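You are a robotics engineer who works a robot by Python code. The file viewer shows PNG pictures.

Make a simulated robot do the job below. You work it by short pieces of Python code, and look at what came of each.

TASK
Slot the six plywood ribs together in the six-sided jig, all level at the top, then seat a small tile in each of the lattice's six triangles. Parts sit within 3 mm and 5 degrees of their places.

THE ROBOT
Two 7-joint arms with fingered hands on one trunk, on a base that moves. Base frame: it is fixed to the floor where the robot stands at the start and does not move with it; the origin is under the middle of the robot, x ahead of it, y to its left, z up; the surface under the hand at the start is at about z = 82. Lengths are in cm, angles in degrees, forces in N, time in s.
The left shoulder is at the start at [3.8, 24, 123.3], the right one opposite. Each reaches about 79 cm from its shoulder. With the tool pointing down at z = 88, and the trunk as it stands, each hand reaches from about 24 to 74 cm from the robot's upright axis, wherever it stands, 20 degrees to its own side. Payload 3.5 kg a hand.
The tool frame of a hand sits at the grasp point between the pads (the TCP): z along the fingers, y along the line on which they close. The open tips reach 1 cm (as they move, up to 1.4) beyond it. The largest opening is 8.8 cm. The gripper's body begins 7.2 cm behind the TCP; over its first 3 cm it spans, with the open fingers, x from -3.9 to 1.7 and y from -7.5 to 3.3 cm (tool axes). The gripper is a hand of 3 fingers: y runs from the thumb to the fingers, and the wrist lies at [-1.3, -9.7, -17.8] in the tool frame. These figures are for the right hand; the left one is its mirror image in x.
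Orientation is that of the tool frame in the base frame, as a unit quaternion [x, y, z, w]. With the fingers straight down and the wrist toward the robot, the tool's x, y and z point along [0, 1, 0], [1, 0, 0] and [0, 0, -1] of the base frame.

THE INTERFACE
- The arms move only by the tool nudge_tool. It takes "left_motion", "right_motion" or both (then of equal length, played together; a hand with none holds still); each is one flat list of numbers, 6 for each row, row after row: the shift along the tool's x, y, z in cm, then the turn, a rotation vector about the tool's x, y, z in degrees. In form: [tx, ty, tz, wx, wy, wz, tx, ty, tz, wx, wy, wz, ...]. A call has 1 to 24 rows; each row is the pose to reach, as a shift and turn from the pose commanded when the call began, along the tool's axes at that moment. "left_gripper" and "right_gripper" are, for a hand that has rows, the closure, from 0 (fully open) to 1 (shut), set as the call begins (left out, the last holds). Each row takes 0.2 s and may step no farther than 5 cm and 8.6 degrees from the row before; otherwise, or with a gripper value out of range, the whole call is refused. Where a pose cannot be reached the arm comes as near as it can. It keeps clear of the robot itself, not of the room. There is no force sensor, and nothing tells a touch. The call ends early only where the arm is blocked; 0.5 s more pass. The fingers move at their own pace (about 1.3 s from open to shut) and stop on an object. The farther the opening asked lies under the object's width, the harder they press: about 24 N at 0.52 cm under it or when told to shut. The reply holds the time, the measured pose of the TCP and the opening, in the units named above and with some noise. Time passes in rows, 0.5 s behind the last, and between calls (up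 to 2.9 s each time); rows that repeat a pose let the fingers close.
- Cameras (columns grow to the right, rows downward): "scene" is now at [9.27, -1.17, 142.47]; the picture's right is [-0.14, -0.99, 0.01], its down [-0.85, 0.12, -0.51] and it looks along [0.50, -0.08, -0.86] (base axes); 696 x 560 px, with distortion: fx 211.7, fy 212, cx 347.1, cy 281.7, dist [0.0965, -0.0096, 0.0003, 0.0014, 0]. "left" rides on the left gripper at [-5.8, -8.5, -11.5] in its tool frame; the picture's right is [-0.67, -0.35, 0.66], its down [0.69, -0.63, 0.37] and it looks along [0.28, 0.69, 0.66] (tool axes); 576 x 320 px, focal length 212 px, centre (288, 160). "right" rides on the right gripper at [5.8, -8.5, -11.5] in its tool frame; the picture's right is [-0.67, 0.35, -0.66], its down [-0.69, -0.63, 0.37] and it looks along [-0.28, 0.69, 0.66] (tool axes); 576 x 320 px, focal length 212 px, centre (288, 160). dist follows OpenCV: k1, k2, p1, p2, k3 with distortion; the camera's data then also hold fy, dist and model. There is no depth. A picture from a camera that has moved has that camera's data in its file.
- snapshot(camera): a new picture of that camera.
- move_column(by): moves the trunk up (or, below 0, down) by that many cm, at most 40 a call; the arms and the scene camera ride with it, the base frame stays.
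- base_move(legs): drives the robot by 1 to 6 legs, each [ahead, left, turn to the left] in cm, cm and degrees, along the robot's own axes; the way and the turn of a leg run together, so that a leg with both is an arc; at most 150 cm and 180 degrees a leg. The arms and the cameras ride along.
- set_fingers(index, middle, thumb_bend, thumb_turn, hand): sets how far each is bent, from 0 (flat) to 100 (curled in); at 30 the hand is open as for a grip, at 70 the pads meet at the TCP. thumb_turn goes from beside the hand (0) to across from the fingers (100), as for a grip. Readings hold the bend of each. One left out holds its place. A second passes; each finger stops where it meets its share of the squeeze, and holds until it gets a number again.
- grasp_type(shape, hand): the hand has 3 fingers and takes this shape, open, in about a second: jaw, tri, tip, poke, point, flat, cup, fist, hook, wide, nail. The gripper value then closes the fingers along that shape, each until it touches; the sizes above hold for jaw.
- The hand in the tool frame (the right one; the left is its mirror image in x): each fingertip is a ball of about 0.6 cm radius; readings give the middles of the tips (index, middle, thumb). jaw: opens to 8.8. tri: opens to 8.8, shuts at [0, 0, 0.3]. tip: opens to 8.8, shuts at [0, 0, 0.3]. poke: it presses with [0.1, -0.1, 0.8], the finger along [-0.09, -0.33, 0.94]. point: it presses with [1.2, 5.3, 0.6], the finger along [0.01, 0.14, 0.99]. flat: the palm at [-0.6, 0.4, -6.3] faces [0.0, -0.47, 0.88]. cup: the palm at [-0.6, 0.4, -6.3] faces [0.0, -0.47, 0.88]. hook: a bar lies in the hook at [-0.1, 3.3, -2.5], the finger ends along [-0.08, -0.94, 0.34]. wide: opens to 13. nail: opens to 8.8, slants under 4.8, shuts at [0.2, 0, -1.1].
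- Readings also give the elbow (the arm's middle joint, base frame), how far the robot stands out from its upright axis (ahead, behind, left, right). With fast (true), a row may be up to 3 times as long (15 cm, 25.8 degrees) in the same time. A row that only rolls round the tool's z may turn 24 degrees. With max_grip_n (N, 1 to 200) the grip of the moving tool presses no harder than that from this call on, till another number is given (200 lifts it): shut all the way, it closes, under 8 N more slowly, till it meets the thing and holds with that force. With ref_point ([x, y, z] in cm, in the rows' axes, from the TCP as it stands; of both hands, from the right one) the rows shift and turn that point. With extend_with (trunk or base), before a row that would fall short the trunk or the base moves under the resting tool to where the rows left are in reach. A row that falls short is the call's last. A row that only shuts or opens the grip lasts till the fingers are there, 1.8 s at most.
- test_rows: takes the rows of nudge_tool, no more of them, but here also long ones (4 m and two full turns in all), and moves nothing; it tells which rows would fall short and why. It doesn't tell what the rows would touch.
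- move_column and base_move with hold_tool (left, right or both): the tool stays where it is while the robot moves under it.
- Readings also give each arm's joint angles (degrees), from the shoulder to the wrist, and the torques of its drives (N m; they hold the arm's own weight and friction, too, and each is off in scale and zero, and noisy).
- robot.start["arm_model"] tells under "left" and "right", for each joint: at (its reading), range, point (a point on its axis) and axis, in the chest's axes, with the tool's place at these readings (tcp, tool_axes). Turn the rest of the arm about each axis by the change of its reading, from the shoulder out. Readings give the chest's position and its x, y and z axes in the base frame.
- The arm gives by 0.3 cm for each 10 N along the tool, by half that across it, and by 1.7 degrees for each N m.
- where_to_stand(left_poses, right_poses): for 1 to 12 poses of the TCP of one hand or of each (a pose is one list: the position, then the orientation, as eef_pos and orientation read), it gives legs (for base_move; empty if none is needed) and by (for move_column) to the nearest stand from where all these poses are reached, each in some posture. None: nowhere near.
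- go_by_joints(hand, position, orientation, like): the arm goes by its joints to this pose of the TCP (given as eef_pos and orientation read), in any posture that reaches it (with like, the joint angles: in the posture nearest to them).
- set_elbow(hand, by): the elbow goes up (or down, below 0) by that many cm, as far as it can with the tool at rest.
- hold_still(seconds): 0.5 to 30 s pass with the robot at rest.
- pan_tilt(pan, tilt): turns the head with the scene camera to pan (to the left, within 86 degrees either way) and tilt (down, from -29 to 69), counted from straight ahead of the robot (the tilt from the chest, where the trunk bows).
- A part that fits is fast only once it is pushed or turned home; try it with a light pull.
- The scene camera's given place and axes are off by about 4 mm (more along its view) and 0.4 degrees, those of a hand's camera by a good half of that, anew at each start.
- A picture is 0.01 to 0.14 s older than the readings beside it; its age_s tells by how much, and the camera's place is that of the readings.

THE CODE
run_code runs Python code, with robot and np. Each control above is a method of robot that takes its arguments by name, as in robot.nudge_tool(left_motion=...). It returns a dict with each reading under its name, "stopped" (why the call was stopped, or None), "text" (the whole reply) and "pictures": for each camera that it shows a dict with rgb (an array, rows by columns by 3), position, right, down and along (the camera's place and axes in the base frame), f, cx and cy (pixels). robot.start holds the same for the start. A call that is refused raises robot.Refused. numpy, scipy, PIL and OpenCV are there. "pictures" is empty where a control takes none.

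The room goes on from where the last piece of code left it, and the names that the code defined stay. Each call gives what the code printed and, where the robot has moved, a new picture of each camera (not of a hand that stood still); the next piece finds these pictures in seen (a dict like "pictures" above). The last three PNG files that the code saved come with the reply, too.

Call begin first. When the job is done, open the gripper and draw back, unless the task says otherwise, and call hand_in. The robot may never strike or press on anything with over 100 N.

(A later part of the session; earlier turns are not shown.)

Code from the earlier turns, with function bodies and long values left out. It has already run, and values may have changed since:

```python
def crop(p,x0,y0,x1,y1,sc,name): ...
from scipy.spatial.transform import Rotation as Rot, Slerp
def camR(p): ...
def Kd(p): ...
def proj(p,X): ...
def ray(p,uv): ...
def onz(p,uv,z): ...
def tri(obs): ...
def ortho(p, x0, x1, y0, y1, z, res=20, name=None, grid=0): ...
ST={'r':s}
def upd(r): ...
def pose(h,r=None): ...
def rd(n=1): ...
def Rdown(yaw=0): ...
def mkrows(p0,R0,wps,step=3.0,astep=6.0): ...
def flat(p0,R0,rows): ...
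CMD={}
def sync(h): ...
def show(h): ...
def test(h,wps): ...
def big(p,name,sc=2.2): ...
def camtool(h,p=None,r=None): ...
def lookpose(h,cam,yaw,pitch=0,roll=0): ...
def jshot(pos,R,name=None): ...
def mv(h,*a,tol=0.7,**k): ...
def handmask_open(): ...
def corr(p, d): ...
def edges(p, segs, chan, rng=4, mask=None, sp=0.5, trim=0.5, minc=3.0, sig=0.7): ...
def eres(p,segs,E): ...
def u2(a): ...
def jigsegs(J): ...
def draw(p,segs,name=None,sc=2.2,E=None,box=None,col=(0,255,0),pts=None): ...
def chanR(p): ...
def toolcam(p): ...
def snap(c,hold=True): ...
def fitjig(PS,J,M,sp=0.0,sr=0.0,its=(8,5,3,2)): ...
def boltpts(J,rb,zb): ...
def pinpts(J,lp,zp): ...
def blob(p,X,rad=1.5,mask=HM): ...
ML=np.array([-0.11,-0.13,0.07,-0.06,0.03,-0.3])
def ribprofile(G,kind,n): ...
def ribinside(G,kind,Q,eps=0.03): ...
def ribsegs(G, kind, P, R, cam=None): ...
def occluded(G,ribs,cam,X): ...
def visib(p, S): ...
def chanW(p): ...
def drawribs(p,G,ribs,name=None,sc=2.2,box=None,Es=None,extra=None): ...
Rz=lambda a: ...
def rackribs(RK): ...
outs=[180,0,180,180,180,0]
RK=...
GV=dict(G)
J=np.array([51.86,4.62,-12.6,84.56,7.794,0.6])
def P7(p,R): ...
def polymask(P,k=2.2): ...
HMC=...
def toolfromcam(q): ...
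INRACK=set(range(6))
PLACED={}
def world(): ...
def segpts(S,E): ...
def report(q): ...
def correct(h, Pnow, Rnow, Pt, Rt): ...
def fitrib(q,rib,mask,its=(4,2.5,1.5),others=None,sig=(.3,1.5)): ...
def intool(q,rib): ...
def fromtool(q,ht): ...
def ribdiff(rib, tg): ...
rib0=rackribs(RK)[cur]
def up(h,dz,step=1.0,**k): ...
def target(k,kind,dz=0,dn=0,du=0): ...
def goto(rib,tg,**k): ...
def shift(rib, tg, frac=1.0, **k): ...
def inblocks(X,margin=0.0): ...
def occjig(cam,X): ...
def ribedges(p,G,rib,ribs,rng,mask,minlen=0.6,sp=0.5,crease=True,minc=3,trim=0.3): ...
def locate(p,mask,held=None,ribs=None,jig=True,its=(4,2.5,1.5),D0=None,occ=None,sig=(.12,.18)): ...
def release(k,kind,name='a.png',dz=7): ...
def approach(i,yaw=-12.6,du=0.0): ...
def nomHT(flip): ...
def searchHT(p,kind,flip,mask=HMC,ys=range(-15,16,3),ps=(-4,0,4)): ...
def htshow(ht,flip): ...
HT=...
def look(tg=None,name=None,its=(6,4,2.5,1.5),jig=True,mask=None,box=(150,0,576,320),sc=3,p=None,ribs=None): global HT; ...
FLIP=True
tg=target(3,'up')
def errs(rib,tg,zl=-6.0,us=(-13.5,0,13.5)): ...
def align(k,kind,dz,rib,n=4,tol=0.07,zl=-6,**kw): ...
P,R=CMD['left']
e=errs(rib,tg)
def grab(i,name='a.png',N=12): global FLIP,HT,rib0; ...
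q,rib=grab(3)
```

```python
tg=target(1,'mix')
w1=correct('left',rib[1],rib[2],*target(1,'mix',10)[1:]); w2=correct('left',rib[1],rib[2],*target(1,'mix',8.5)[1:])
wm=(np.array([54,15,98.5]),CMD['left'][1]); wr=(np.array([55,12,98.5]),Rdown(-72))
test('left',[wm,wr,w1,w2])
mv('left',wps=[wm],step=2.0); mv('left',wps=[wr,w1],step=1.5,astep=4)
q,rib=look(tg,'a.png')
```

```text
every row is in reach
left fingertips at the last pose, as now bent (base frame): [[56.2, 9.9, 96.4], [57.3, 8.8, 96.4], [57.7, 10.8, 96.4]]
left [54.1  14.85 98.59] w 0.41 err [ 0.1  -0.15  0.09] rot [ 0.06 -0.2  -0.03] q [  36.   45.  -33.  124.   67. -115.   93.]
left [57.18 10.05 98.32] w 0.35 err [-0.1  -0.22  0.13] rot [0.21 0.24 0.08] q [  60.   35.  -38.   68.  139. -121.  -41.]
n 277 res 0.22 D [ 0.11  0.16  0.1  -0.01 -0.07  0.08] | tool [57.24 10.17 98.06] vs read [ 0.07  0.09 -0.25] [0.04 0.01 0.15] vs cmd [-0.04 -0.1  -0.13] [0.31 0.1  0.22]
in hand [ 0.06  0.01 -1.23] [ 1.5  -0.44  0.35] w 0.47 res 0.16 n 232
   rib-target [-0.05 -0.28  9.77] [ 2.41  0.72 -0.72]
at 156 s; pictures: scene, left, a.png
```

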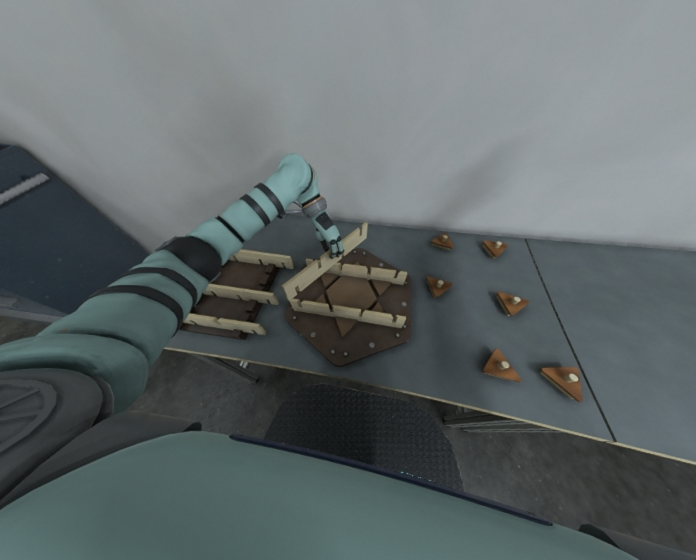

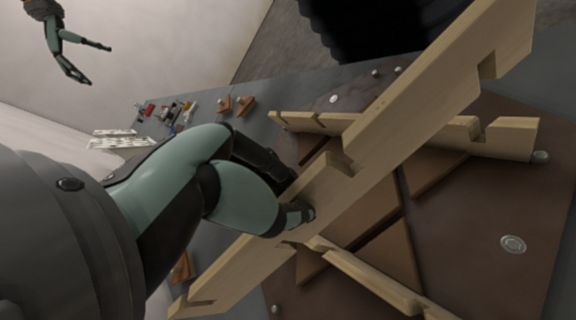

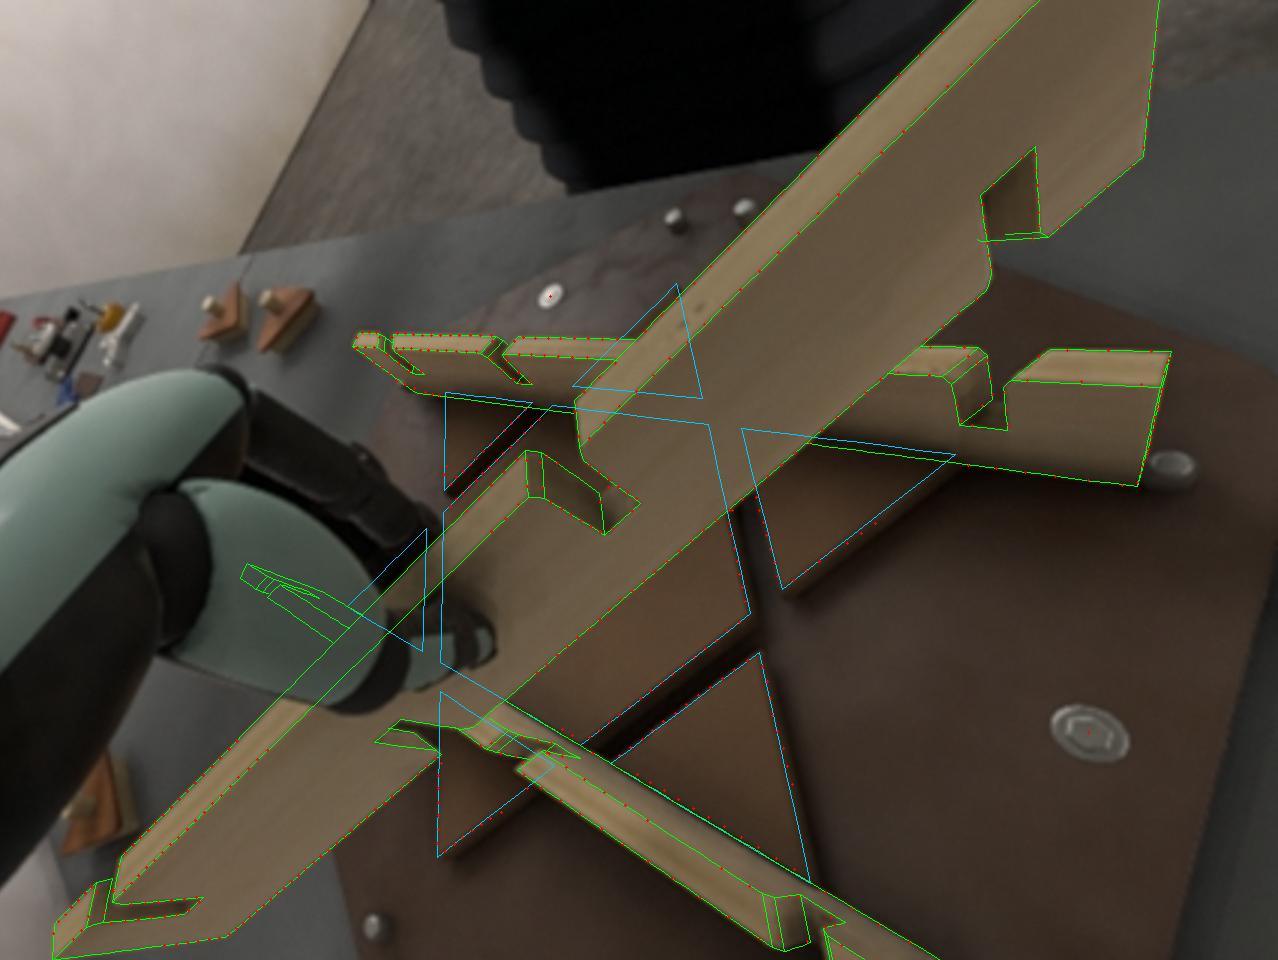

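```python
q,rib,ok=align(1,'mix',8,rib,n=1)
q,rib,ok=align(1,'mix',6.6,rib,n=3,tol=0.09)
print(ok)
drawribs(q,GV,world()+[rib],'a.png',3,(150,0,576,320))
```

```text
n 266 res 0.23 D [0.15 0.04 0.02 0.02 0.07 0.03] | tool [57.14 10.41 96.24] vs read [-0.02 -0.01 -0.27] [-0.04  0.09  0.01] vs cmd [-0.01 -0.06 -0.18] [-0.12  0.06  0.02]
in hand [ 0.    0.02 -1.21] [ 0.4  -0.89 -0.18] w 0.4 res 0.15 n 240
   rib-target [0.04 0.07 7.93] [-1.42 -0.18 -0.73]
   low errs n [-0.12  0.05  0.23] u -0.08 z [8.27 7.93 7.6 ]
n 257 res 0.27 D [0.17 0.01 0.08 0.13 0.04 0.03] | tool [57.1  10.28 94.94] vs read [ 0.   -0.06 -0.15] [ 0.17  0.06 -0.05] vs cmd [-0.05 -0.13 -0.15] [ 0.26 -0.15  0.08]
in hand [ 0.    0.03 -1.21] [ 0.51 -0.92 -0.2 ] w 0.4 res 0.16 n 244
   rib-target [-0.09 -0.02  6.63] [ 0.21 -0.45  0.05]
   low errs n [-0.03 -0.04 -0.06] u -0.0 z [6.58 6.63 6.68]
True
at 159 s; pictures: scene, left, a.png
```

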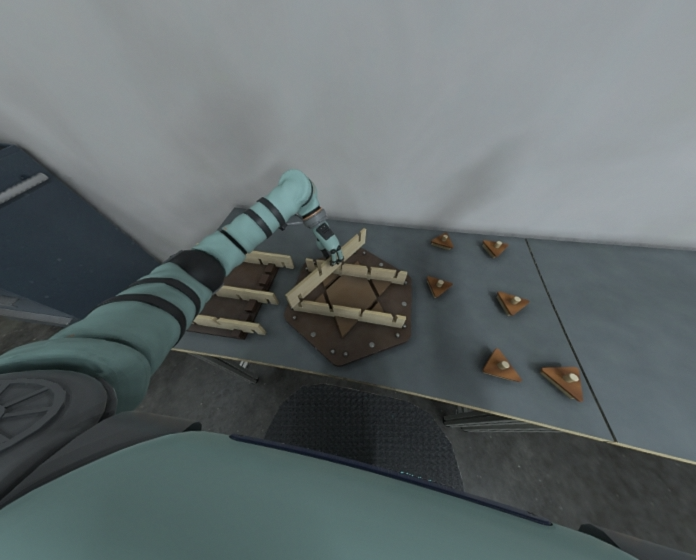

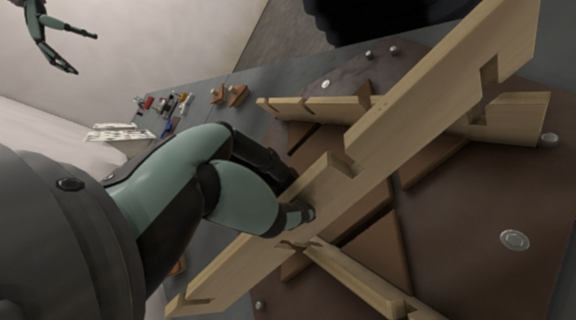

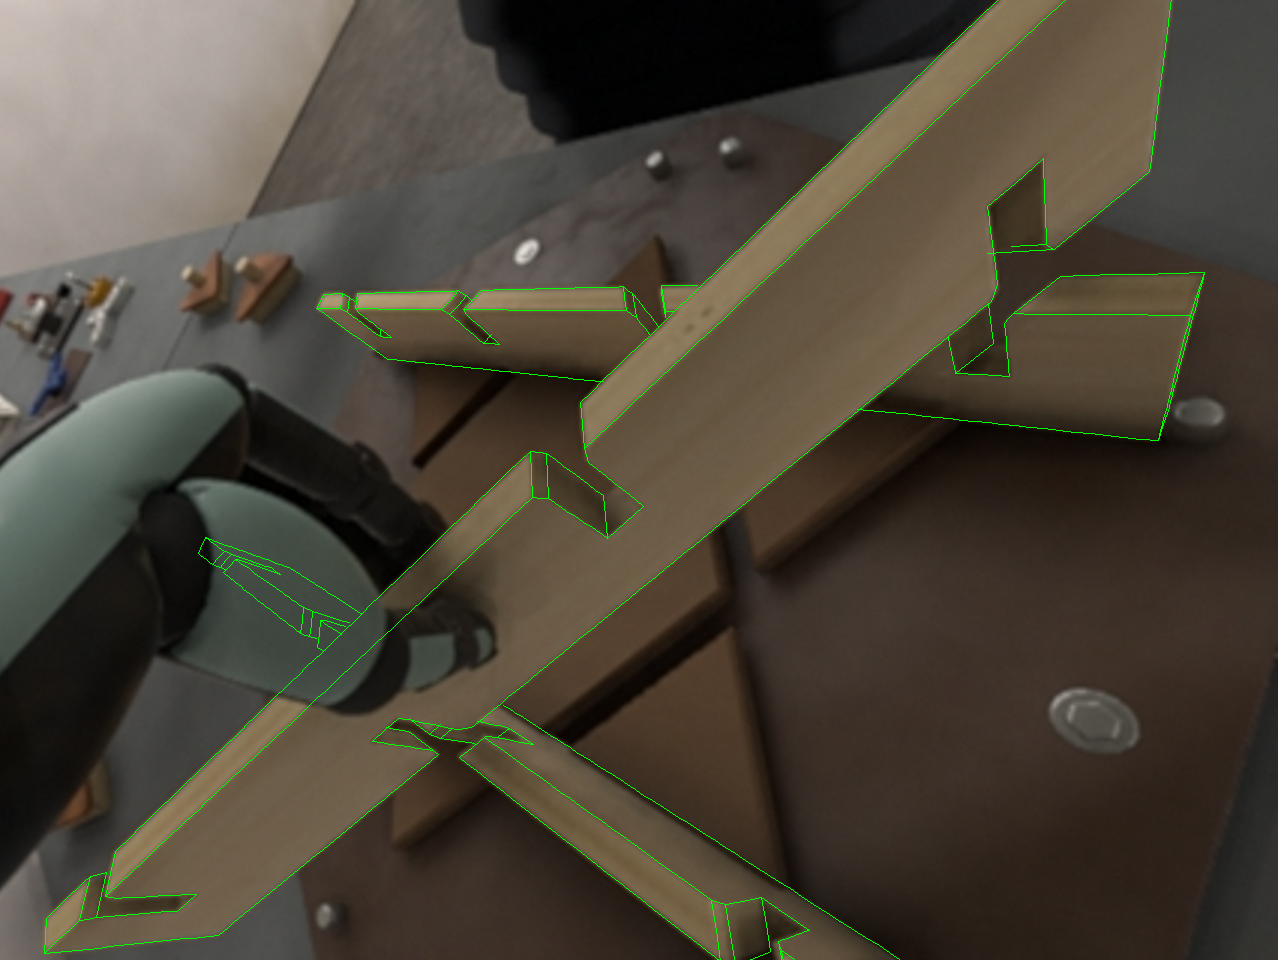

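```python
def sink(k,kind,dzs,rib,gain=0.7):
    tg=target(k,kind)
    for dz in dzs:
        h0=HT
        shift(rib,target(k,kind,dz),gain,step=0.3,quiet=True)
        q,rib=look(tg); e=errs(rib,tg,-4.5); d=ribdiff(HT,h0)
        print('   dz',dz,'errs n',e[:,0],'u',e[1,1].round(2),'z',e[:,2]+0,'slip',*d,'tq',q['read']['left_joint torques'][:4])
        if e[1,2]-dz>0.3 or abs(d[0][2])>0.15 or np.ptp(e[:,2])>0.6 or abs(e[:,:2]).max()>0.25: print('   halt'); return q,rib,False
    return q,rib,True
q,rib,ok=sink(1,'mix',[5.2,3.8,3.2,2.5],rib)
drawribs(q,GV,world()+[rib],'a.png',3,(150,0,576,320))
```

```text
n 253 res 0.25 D [ 0.12  0.16  0.08  0.05 -0.01  0.1 ] | tool [57.18 10.41 93.44] vs read [-0.1  -0.07 -0.19] [ 0.12  0.06 -0.03] vs cmd [-0.   -0.04 -0.21] [ 0.21 -0.15  0.11]
in hand [ 0.01  0.03 -1.21] [ 0.48 -0.95 -0.21] w 0.4 res 0.17 n 241
   rib-target [0.05 0.01 5.13] [ 0.14 -0.43  0.06]
   dz 5.2 errs n [0.1  0.09 0.07] u 0.02 z [5.1  5.13 5.17] slip [ 0. -0.  0.] [-0.03 -0.02 -0.01] tq [16.44, 3.07, 3.93, 3.73]
n 233 res 0.25 D [ 0.19 -0.04  0.11  0.09  0.05 -0.15] | tool [57.14 10.36 92.16] vs read [ 0.15  0.07 -0.25] [0.12 0.05 0.02] vs cmd [-0.01 -0.03 -0.16] [ 0.21 -0.16  0.16]
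in hand [ 0.01  0.03 -1.2 ] [ 0.48 -1.06 -0.21] w 0.4 res 0.16 n 228
   rib-target [-0.02  0.    3.84] [ 0.14 -0.56  0.11]
   dz 3.8 errs n [0.05 0.03 0.  ] u 0.01 z [3.81 3.84 3.88] slip [-0.01  0.   -0.01] [ 0.   -0.12 -0.  ] tq [16.09, 2.81, 3.63, 3.54]
n 250 res 0.24 D [ 0.23  0.03 -0.02 -0.09  0.03 -0.02] | tool [57.15 10.34 91.54] vs read [ 0.05 -0.07 -0.25] [0.03 0.06 0.06] vs cmd [ 0.01 -0.03 -0.14] [ 0.12 -0.15  0.2 ]
in hand [ 0.01  0.03 -1.2 ] [ 0.49 -1.12 -0.21] w 0.4 res 0.16 n 230
   rib-target [-0.02 -0.02  3.22] [ 0.1  -0.54  0.15]
   dz 3.2 errs n [ 0.05  0.02 -0.02] u -0.01 z [3.2  3.22 3.25] slip [-0. -0. -0.] [ 0.01 -0.05  0.  ] tq [16.05, 2.69, 3.65, 3.8]
n 216 res 0.24 D [ 0.14  0.09  0.07 -0.02 -0.09  0.  ] | tool [57.15 10.27 90.81] vs read [-0.07  0.12 -0.22] [0.03 0.06 0.08] vs cmd [ 0.03 -0.1  -0.14] [ 0.12 -0.15  0.21]
in hand [ 0.02  0.03 -1.2 ] [ 0.74 -1.12 -0.34] w 0.4 res 0.17 n 223
   rib-target [-0.08 -0.08  2.5 ] [ 0.34 -0.54  0.03]
   dz 2.5 errs n [-0.03 -0.03 -0.04] u -0.05 z [2.42 2.5  2.58] slip [ 0.   -0.01  0.  ] [ 0.25 -0.   -0.13] tq [16.18, 2.84, 3.89, 3.62]
at 166 s; pictures: scene, left, a.png
```

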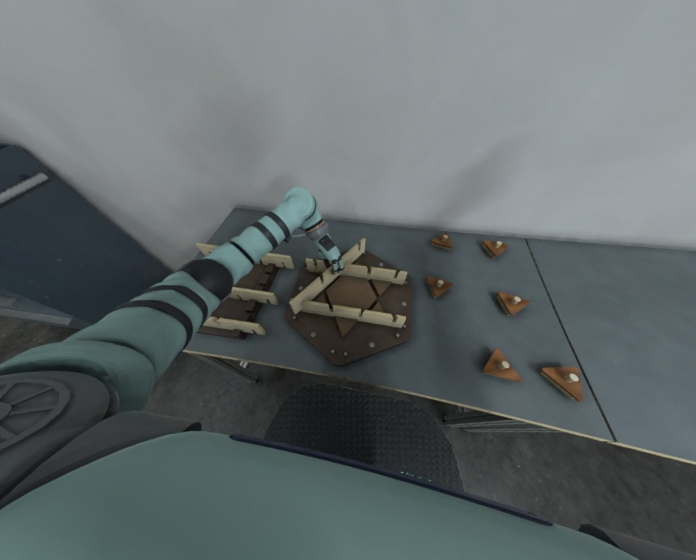

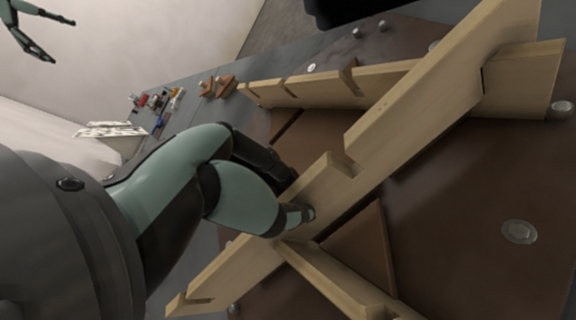

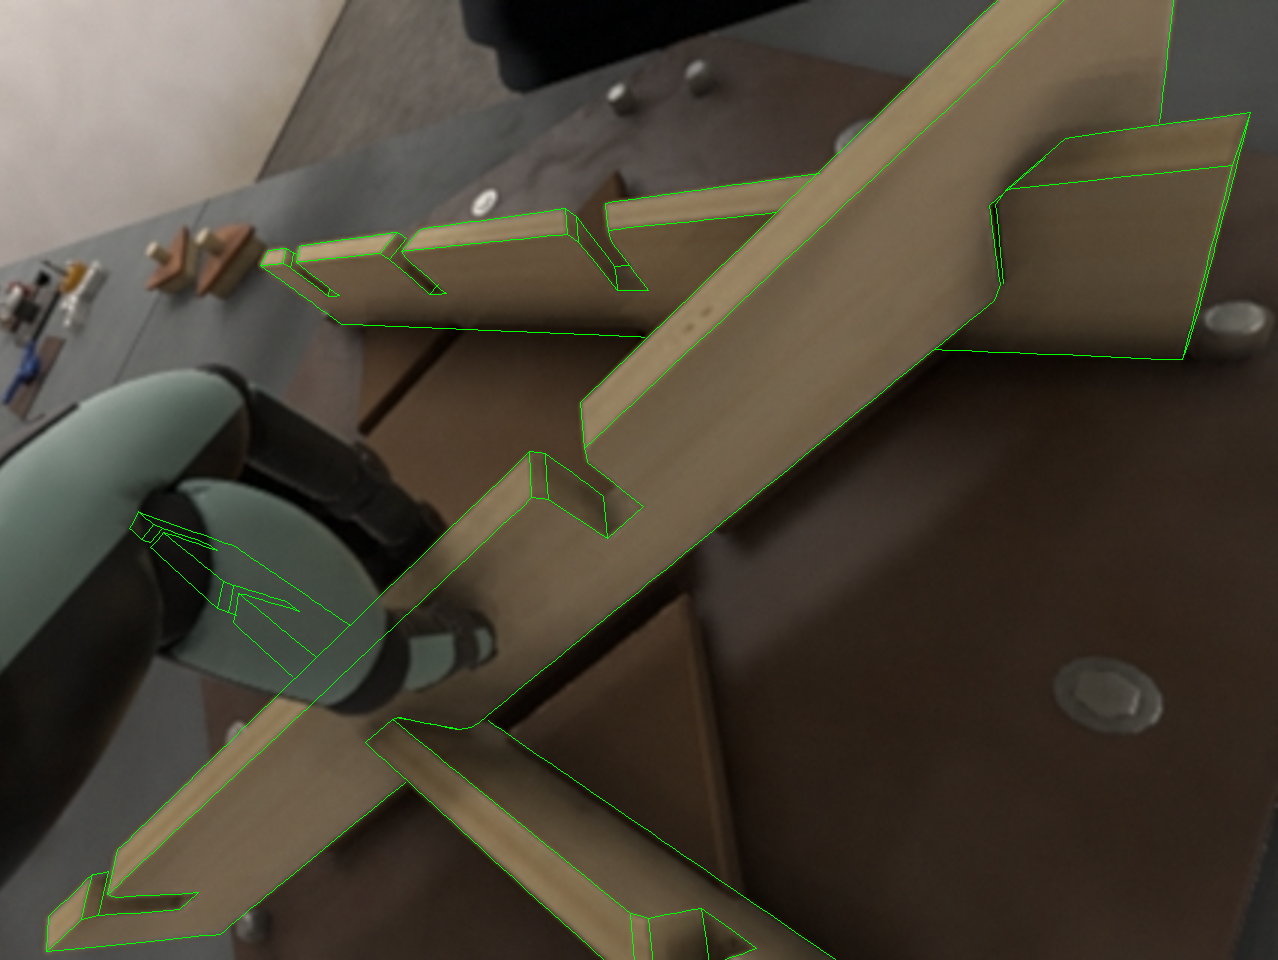

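```python
q,rib,ok=sink(1,'mix',[1.6,0.8,0.25,-0.1],rib,0.5)
drawribs(q,GV,world()+[rib],'a.png',3,(150,0,576,320))
```

```text
n 203 res 0.20 D [ 0.13  0.03  0.01  0.   -0.09  0.01] | tool [57.13 10.32 89.92] vs read [ 0.07  0.04 -0.17] [0.04 0.06 0.06] vs cmd [ 0.02 -0.07 -0.14] [ 0.13 -0.16  0.2 ]
in hand [ 0.01  0.04 -1.19] [ 0.51 -1.18 -0.39] w 0.4 res 0.19 n 219
   rib-target [-0.06 -0.02  1.59] [ 0.12 -0.62 -0.03]
   dz 1.6 errs n [-0.02 -0.01 -0.  ] u -0.01 z [1.56 1.59 1.62] slip [-0.01  0.01 -0.01] [-0.23 -0.06 -0.05] tq [16.27, 2.51, 3.38, 3.51]
n 193 res 0.19 D [ 0.19  0.1   0.08 -0.11 -0.11 -0.07] | tool [57.13 10.32 89.14] vs read [ 0.02  0.11 -0.2 ] [-0.    0.    0.12] vs cmd [ 0.02 -0.08 -0.14] [ 0.09 -0.21  0.25]
in hand [ 0.01  0.04 -1.19] [ 0.54 -1.19 -0.25] w 0.4 res 0.15 n 201
   rib-target [-0.06 -0.02  0.81] [ 0.08 -0.63  0.16]
   dz 0.8 errs n [ 0.03 -0.01 -0.05] u -0.01 z [0.79 0.81 0.83] slip [0. 0. 0.] [ 0.03 -0.01  0.14] tq [16.3, 2.99, 3.52, 3.82]
n 196 res 0.25 D [ 0.17  0.05  0.02  0.12 -0.06 -0.02] | tool [57.1  10.29 88.56] vs read [-0.09 -0.15 -0.24] [ 0.   -0.03  0.04] vs cmd [-0.01 -0.11 -0.16] [ 0.09 -0.24  0.17]
in hand [ 0.01  0.04 -1.19] [ 0.47 -1.23 -0.25] w 0.4 res 0.13 n 203
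   rib-target [-0.1  -0.02  0.22] [-0.01 -0.69  0.09]
   dz 0.25 errs n [-0.02 -0.04 -0.07] u -0.02 z [0.22 0.22 0.22] slip [-0.    0.   -0.01] [-0.07 -0.03  0.  ] tq [15.67, 3.04, 3.19, 3.94]
n 194 res 0.25 D [ 0.1   0.14  0.    0.04 -0.07  0.05] | tool [57.11 10.28 88.25] vs read [ 0.16 -0.04 -0.25] [0.02 0.07 0.  ] vs cmd [-0.01 -0.15 -0.14] [ 0.11 -0.14  0.14]
in hand [ 0.02  0.06 -1.18] [ 0.26 -1.23 -0.24] w 0.4 res 0.13 n 197
   rib-target [-0.12 -0.04 -0.09] [-0.14 -0.64  0.05]
   dz -0.1 errs n [-0.06 -0.07 -0.08] u -0.05 z [-0.05 -0.09 -0.12] slip [-0.02 -0.01 -0.01] [-0.21 -0.01  0.01] tq [15.24, 2.55, 2.67, 3.35]
at 171 s; pictures: scene, left, a.png
```

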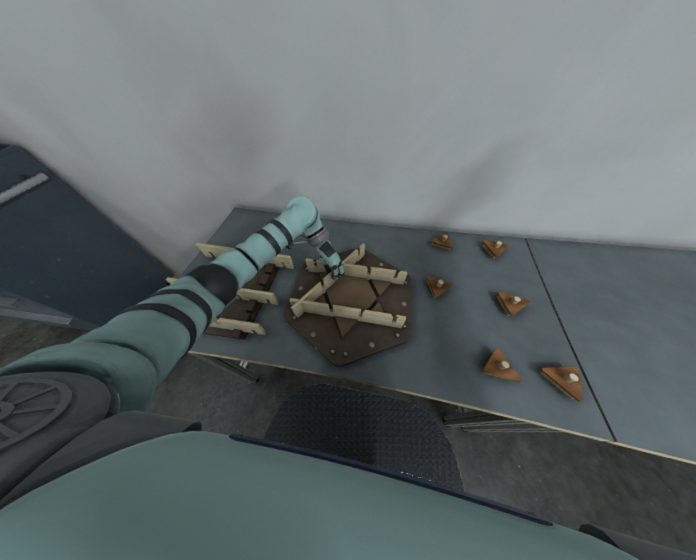

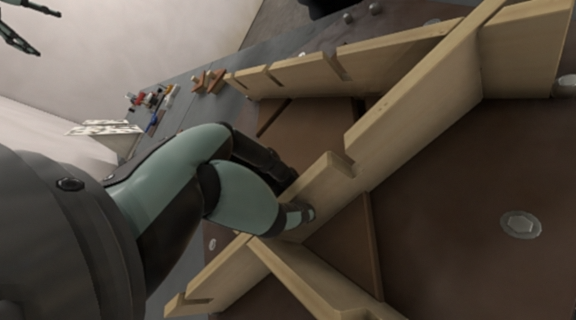

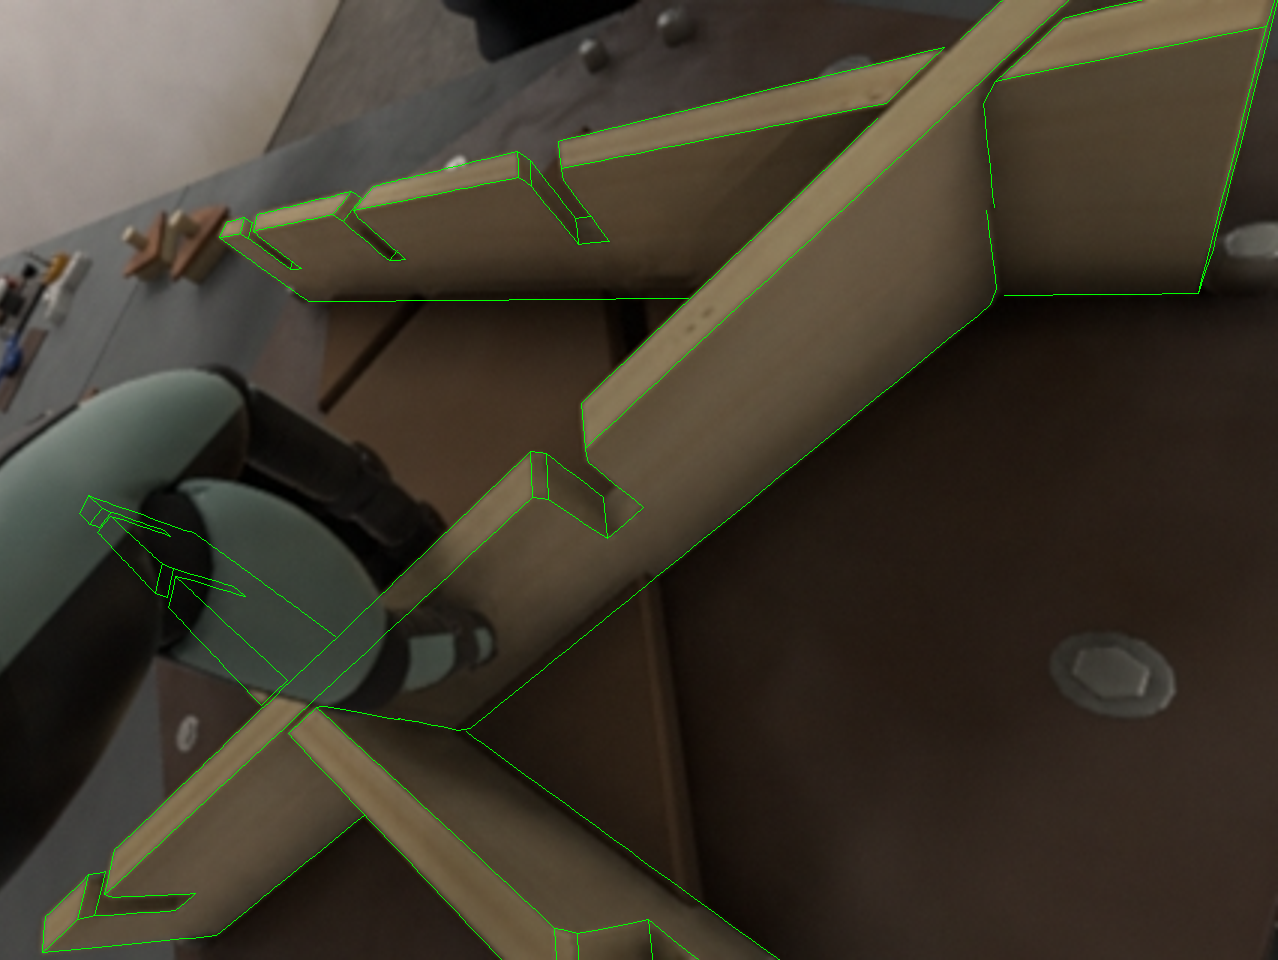

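```python
def release(k,kind,name='a.png',dz=7,back=0.15):
    up('left',back,0.1,quiet=True)
    mv('left',grip=0.76,hold=3,quiet=True)
    up('left',2.5,0.6,quiet=True); up('left',dz-2.5,1.5)
    tg=target(k,kind); p=snap('left'); q=locate(p,HMC,held=tg); report(q)
    rib,inf=fitrib(q,tg,HMC); print('placed vs target',*ribdiff(rib,tg),'res %.2f'%inf['res'])
    PLACED[k]=tg
    drawribs(q,GV,world(),name,3,(150,0,576,320),[inf['E']])
    return q,rib
up('left',-0.2,0.1); q,rib=look(tg); print(ST['r']['left_joint torques'])
q,rib=release(1,'mix',back=0.2)
```

```text
left [57.18 10.32 88.38] w 0.41 err [ 0.06 -0.1   0.19] rot [ 0.05 -0.32  0.14] q [  52.   28.  -34.   60.  123. -114.  -55.]
n 195 res 0.27 D [ 0.22  0.19  0.09  0.05 -0.08  0.01] | tool [57.1  10.29 88.2 ] vs read [-0.08 -0.03 -0.18] [0.02 0.08 0.03] vs cmd [-0.02 -0.13  0.01] [ 0.07 -0.23  0.16]
in hand [ 0.02  0.05 -1.24] [ 0.32 -1.13 -0.3 ] w 0.41 res 0.14 n 199
   rib-target [-0.11 -0.02 -0.08] [-0.17 -0.57  0.02]
[13.16, 2.26, 1.5, 2.45, -0.24, -0.14, 0.08]
left [57.15 10.3  95.37] w 1.79 err [ 0.03 -0.12 -0.02] rot [ 0.11 -0.47  0.14] q [  56.   34.  -36.   69.  132. -118.  -44.]
n 238 res 0.26 D [ 0.14  0.15  0.11  0.19  0.04 -0.17] | tool [57.15 10.33 95.15] vs read [-0.    0.03 -0.19] [ 0.18  0.3  -0.03] vs cmd [ 0.03 -0.1  -0.25] [0.27 0.09 0.1 ]
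placed vs target [-0.03  0.01 -0.07] [ 0.24 -0.32 -0.08] res 0.14
at 177 s; pictures: scene, left, a.png
```

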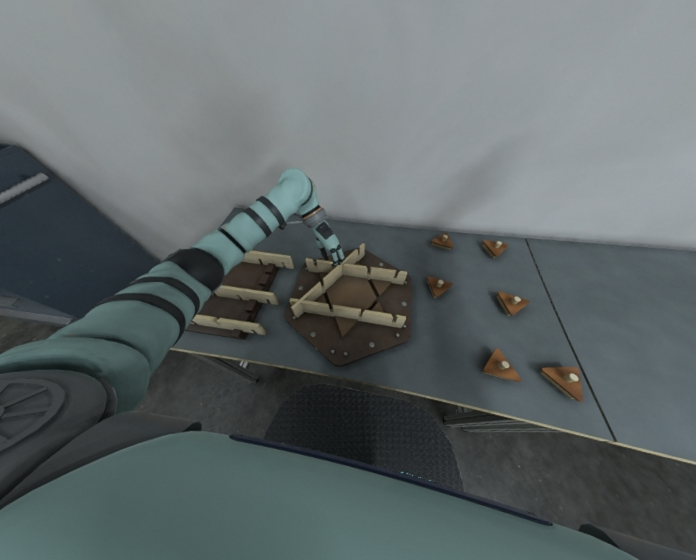

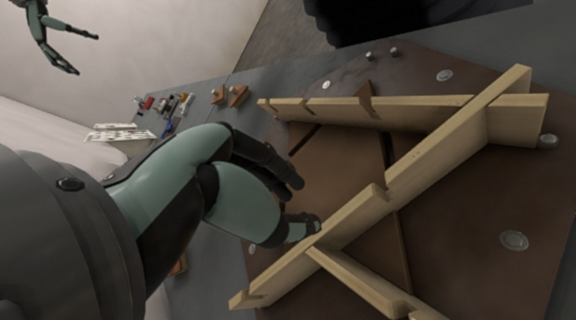

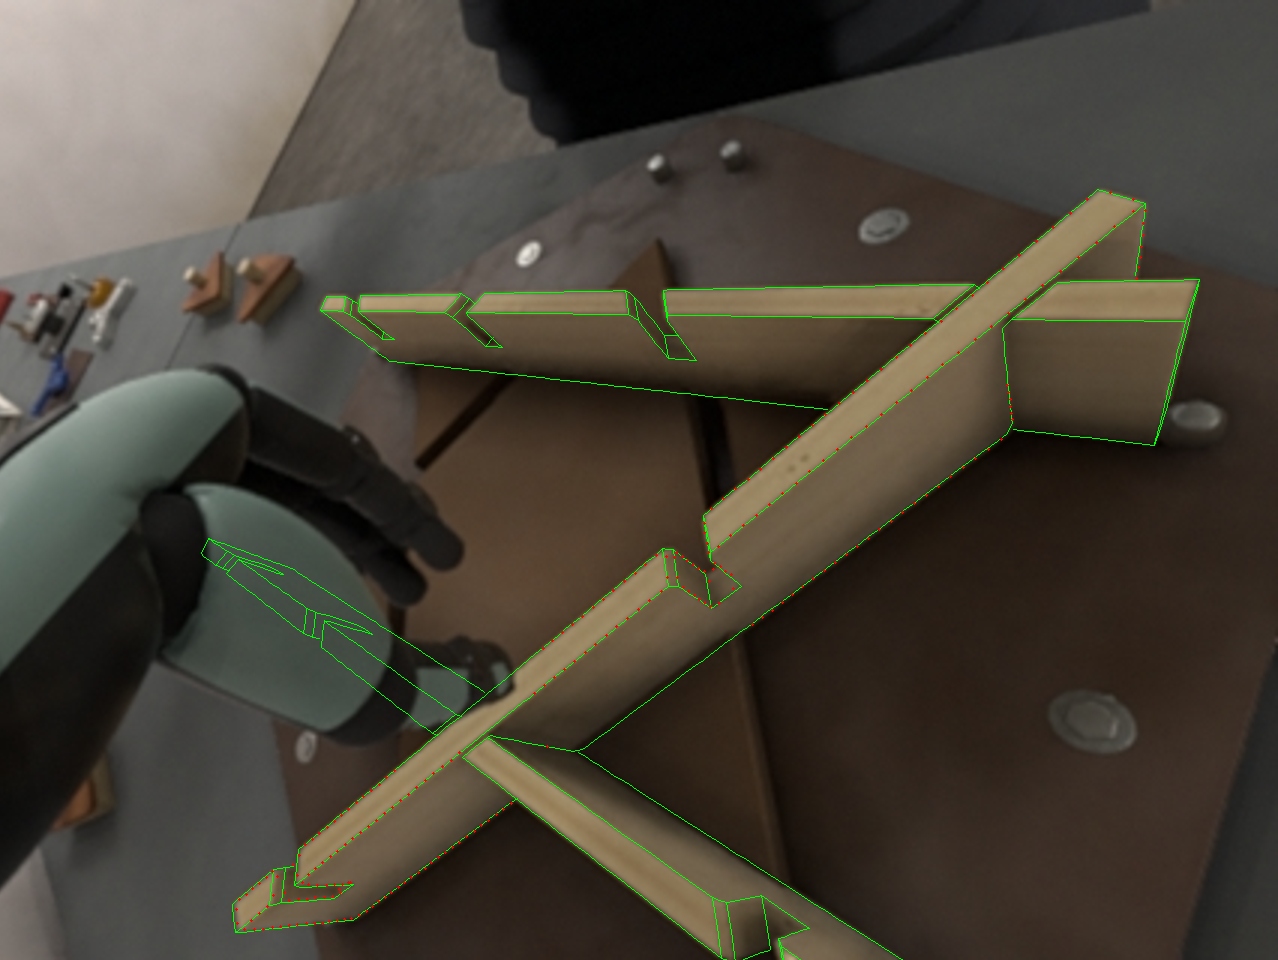

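```python
mv('left',wps=[([56,12,99],CMD['left'][1]),([57,14,99],Rdown(-72)),([58,18,99],Rdown(-12.6))],astep=7)
r=upd(robot.base_move(legs=[[-7,0,0]])); print(r['robot x, y, heading']); sync('left'); sync('right')
i,k,rot=0,4,60
a=np.r_[RK[i,:2],87.3]; b=np.r_[J[:2],88.0]+J[4]*u2(J[2]+60*k); Z=np.array([0,0,11.]); R0=Rdown(-12.6);R1=Rdown(-12.6+rot)
test('left',[(a+Z,R0),(a,R0),(a+Z,R0),(np.array([52,15,99.]),R0),(b+Z,R1),(b,R1)])
```

```text
left [57.91 17.87 99.06] w 1.79 err [-0.09 -0.13  0.06] rot [-0.11 -0.23  0.1 ] q [  38.   50.  -31.  118.   68. -105.   84.]
[-1.32, 8.83, -12.6]
every row is in reach
left fingertips at the last pose, as now bent (base frame): [[48.2, -0.4, 87.7], [47.2, 0.6, 87.6], [45.6, -2.5, 87.7]]
at 183 s; pictures: scene, right, left
```

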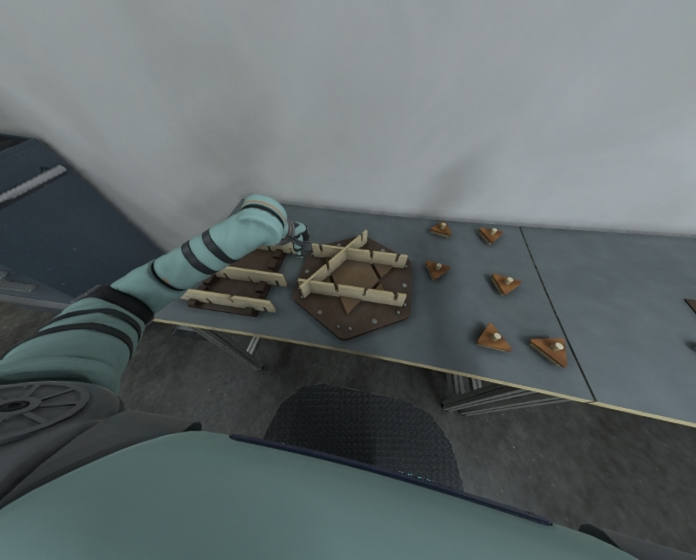

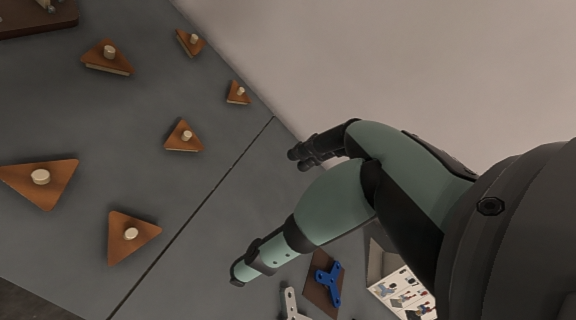

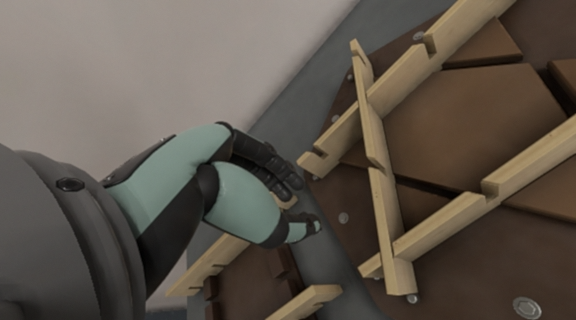

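```python
q=approach(0)
q,rib=grab(0)
```

```text
left [44.43 46.34 92.01] w 2.41 err [0.2  0.04 0.01] rot [-0.18 -0.14 -0.06] q [-20.  70.   9. 115.  72. -57.  35.]
n 345 res 0.14 D [ 0.06 -0.01 -0.1  -0.04  0.11  0.12] | tool [44.38 46.3  91.98] vs read [-0.04 -0.04 -0.04] [0.06 0.06 0.04] vs cmd [ 0.15  0.   -0.02] [-0.12 -0.08 -0.02]
left [44.2  46.19 90.22] w 2.41 err [ 0.12 -0.11 -0.1 ] rot [-0.3  -0.22 -0.08] q [-18.  67.   6. 114.  69. -57.  34.]
n 329 res 0.16 D [ 0.15 -0.01 -0.09 -0.04  0.08  0.09] | tool [44.23 46.16 90.36] vs read [ 0.02 -0.02  0.11] [0.06 0.05 0.04] vs cmd [ 0.15 -0.14  0.04] [-0.24 -0.17 -0.04]
left [44.08 46.38 87.54] w 2.41 err [-0.   -0.06 -0.02] rot [ 0.13  0.27 -0.11] q [-17.  64.   3. 111.  66. -55.  31.]
n 286 res 0.18 D [ 0.11 -0.06 -0.09 -0.02  0.19  0.06] | tool [44.14 46.3  87.54] vs read [ 0.05 -0.09 -0.04] [-0.    0.03  0.03] vs cmd [ 0.06 -0.14 -0.02] [ 0.13  0.3  -0.08]
left [44.11 46.39 87.54] w 0.41 err [ 0.03 -0.05 -0.02] rot [ 0.13  0.27 -0.11] q [-17.  64.   3. 111.  66. -55.  31.]
0.41 [[-0.49, 0.73, 0.37], [0.85, 0.9, 0.36], [0.06, -0.83, 0.21]]
0.41 [[-0.49, 0.73, 0.37], [0.85, 0.9, 0.36], [0.06, -0.83, 0.21]]
gripped [ 0.07 -0.   -0.02 -0.02 -0.07  0.02] [ 0.01 -0.03 -1.29]
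left [44.28 46.36 98.06] w 0.41 err [ 0.2  -0.08 -0.  ] rot [ 0.13  0.27 -0.11] q [-24.  77.  19. 119.  81. -63.  39.]
n 144 res 0.11 D [ 0.04  0.05 -0.13  0.04  0.03  0.18] | tool [44.24 46.3  98.05] vs read [-0.06 -0.06  0.  ] [-0.01  0.02 -0.03] vs cmd [ 0.15 -0.15 -0.01] [ 0.13  0.3  -0.13]
in hand [ 0.02 -0.01 -1.29] [-0.37 -0.52  2.18] w 0.47 res 0.15 n 204
   rib-target [-0.01 -0.01 10.55] [-0.63 -1.05  2.09]
n 114 res 0.11 D [ 0.04  0.02 -0.1   0.05  0.04  0.15] | tool [44.26 46.28 98.03] vs read [-0.04 -0.07 -0.02] [-0.04  0.03 -0.01] vs cmd [ 0.18 -0.16 -0.03] [ 0.1   0.3  -0.12]
in hand [0.54 2.58 0.67] [  2.07 -19.71  -2.89] w 0.52 res 0.16 n 137
   rib-target [-2.61 -0.52  8.55] [  1.85 -20.26  -2.92]
at 201 s; pictures: scene, right, left, a.png
```

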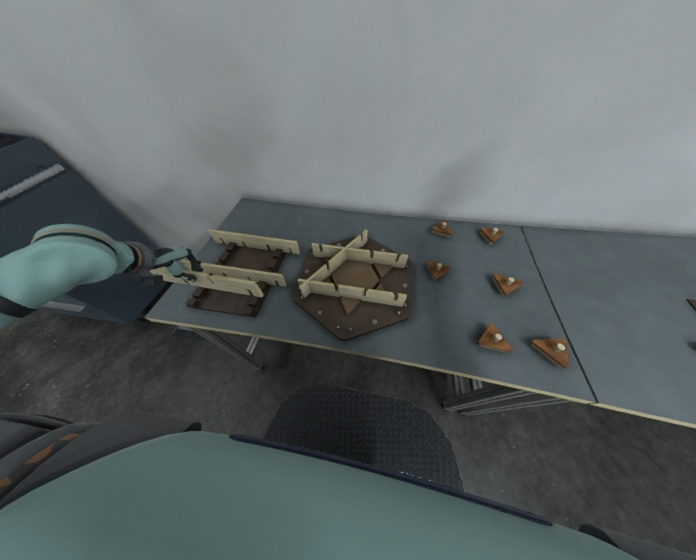

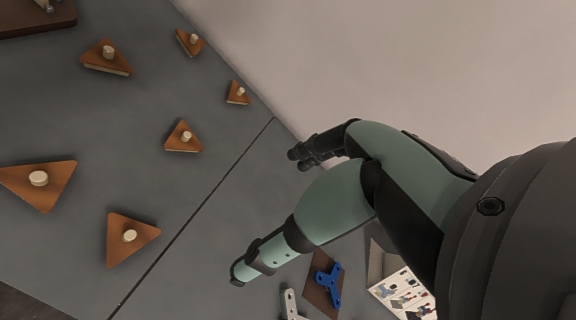

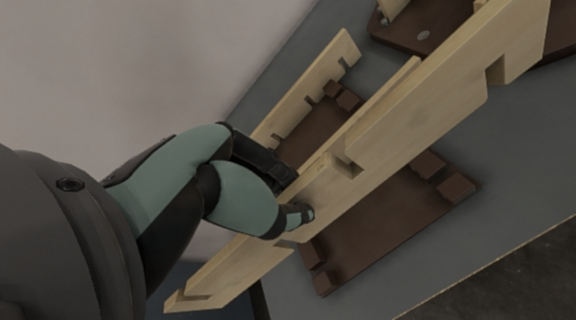

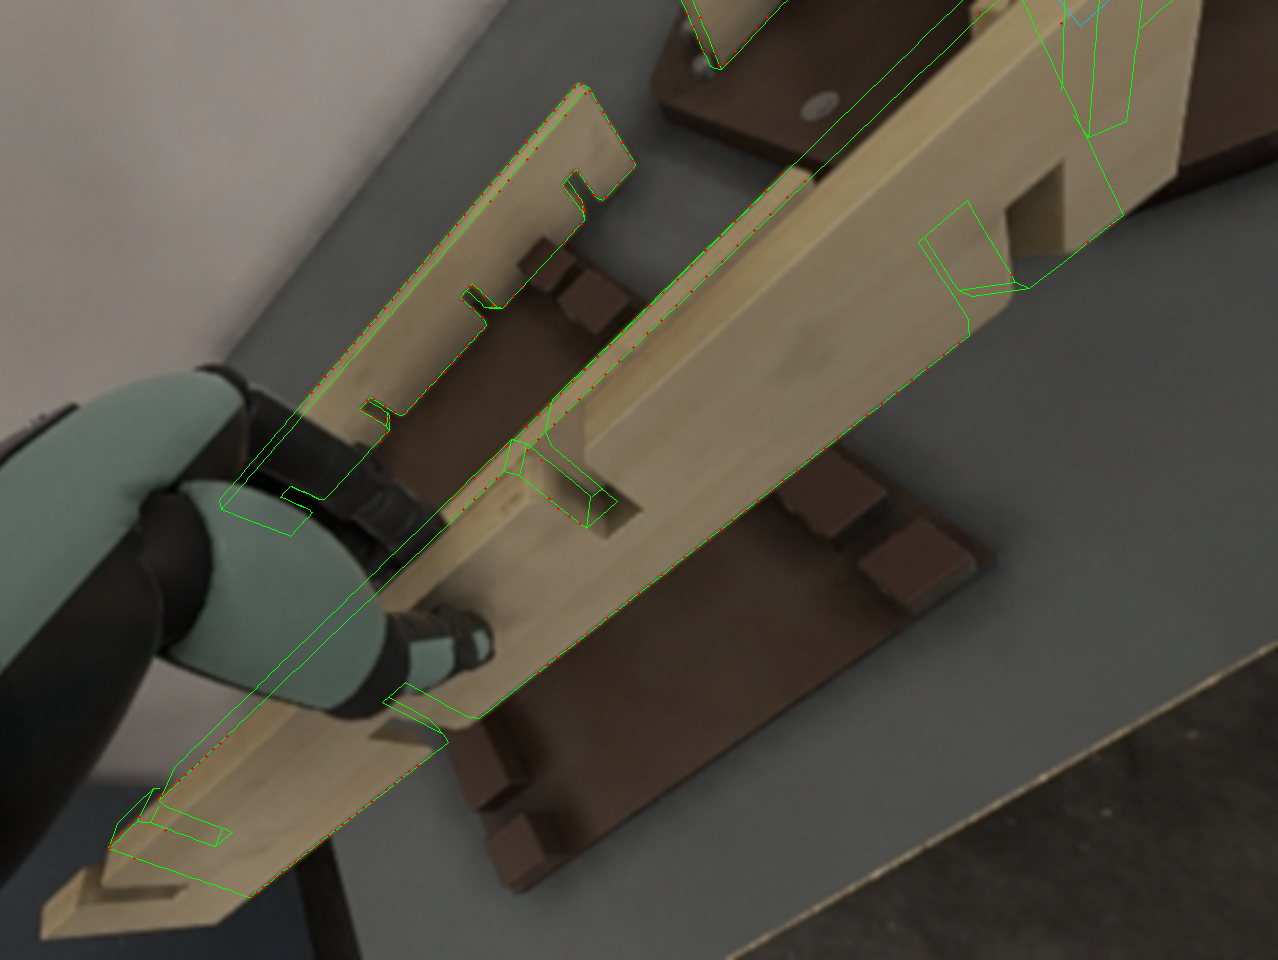

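```python
def plaus(ht,flip):
    P,rv=htshow(ht,flip); return abs(P[0])<0.45 and abs(P[1])<0.3 and -1.9<P[2]<-0.6 and abs(rv[1])<8
def searchHT(p,kind,flip,mask=HMC,ys=(0,-3,3,-6,6,-9,9,-12,12),ps=(0,-3,3,-6,6)):
    q0=corr(p,ML); P,R=nomHT(flip); best=None
    for y in ys:
        for pt in ps:
            rb_=fromtool(q0,(kind,P,R*Rot.from_rotvec(np.radians([pt,0,y]))))
            try: rib,inf=fitrib(q0,rb_,mask,its=(7,3),sig=(.03,1.0))
            except Exception as e: continue
            r=eres(q0,ribsegs(GV,*rib),inf['E']); sc=(abs(r)<0.6).sum()
            if plaus(intool(q0,rib),flip) and (best is None or sc>best[0]): best=(sc,rib)
            if best and best[0]>175: return intool(q0,best[1])
    return intool(q0,best[1])
def look(tg=None,name=None,its=(6,4,2.5,1.5),jig=True,mask=None,box=(150,0,576,320),sc=3,p=None,ribs=None):
    global HT
    mask=HMC if mask is None else mask
    p=p or snap('left'); q0=corr(p,ML); HT0=HT
    rib,inf=fitrib(q0,fromtool(q0,HT),mask,its=its)
    if inf['res']>0.22 or len(inf['E'])<150 or not plaus(intool(q0,rib),FLIP):
        print('search'); rib,inf=fitrib(q0,fromtool(q0,searchHT(p,HT[0],FLIP,mask)),mask,its=(3,2,1.5))
    HT=intool(q0,rib); assert plaus(HT,FLIP)
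    q=locate(p,mask,held=rib,jig=jig,ribs=ribs); rib=fromtool(q,HT); report(q)
    print('in hand',*htshow(HT,FLIP),'w',p['read']['left_width'],'res %.2f n %d'%(inf['res'],len(inf['E'])))
    if tg: print('   rib-target',*ribdiff(rib,tg))
    if name: drawribs(q,GV,world()+[rib],name,sc,box,[inf['E'],q['E']],extra=jigsegs(J) if jig else None)
    return q,rib
q,rib=look(rib0)
tg=target(4,'mix')
w1=correct('left',rib[1],rib[2],*target(4,'mix',10)[1:])
wm=(np.array([50,15,98.5]),CMD['left'][1])
test('left',[wm,w1])
mv('left',wps=[wm],step=2.0); mv('left',wps=[w1],step=1.5,astep=4)
q,rib=look(tg,'a.png')
```

```text
search
n 161 res 0.15 D [ 0.06  0.01 -0.06  0.04 -0.01  0.24] | tool [44.29 46.28 98.01] vs read [-0.01 -0.08 -0.04] [ 0.05  0.   -0.05] vs cmd [ 0.21 -0.16 -0.05] [ 0.19  0.28 -0.16]
in hand [ 0.03 -0.   -1.29] [ 0.57 -0.98 -1.68] w 0.52 res 0.18 n 245
   rib-target [-0.07 -0.01 10.5 ] [ 0.25 -1.52 -1.8 ]
every row is in reach
left fingertips at the last pose, as now bent (base frame): [[47.5, -1.0, 98.0], [46.4, 0.0, 98.0], [46.0, -1.9, 98.0]]
left [50.23 14.94 98.47] w 0.45 err [ 0.23 -0.06 -0.03] rot [ 0.01 -0.12 -0.11] q [  43.   45.  -38.  117.   67. -109.   92.]
left [46.57 -1.28 98.26] w 0.45 err [ 0.2  -0.06 -0.02] rot [-0.08  0.09 -0.1 ] q [ 114.    9. -119.   76.  128.  -96.  173.]
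n 406 res 0.20 D [ 0.23 -0.06  0.08 -0.13  0.02  0.19] | tool [46.86 -1.29 98.06] vs read [ 0.38  0.   -0.15] [0.04 0.05 0.13] vs cmd [ 0.49 -0.07 -0.22] [-0.05  0.14  0.04]
in hand [ 0.   -0.14 -1.25] [ 0.46  1.53 -1.45] w 0.45 res 0.18 n 248
   rib-target [0.11 0.33 9.78] [-0.11  2.7   0.41]
at 211 s; pictures: scene, left, a.png
```

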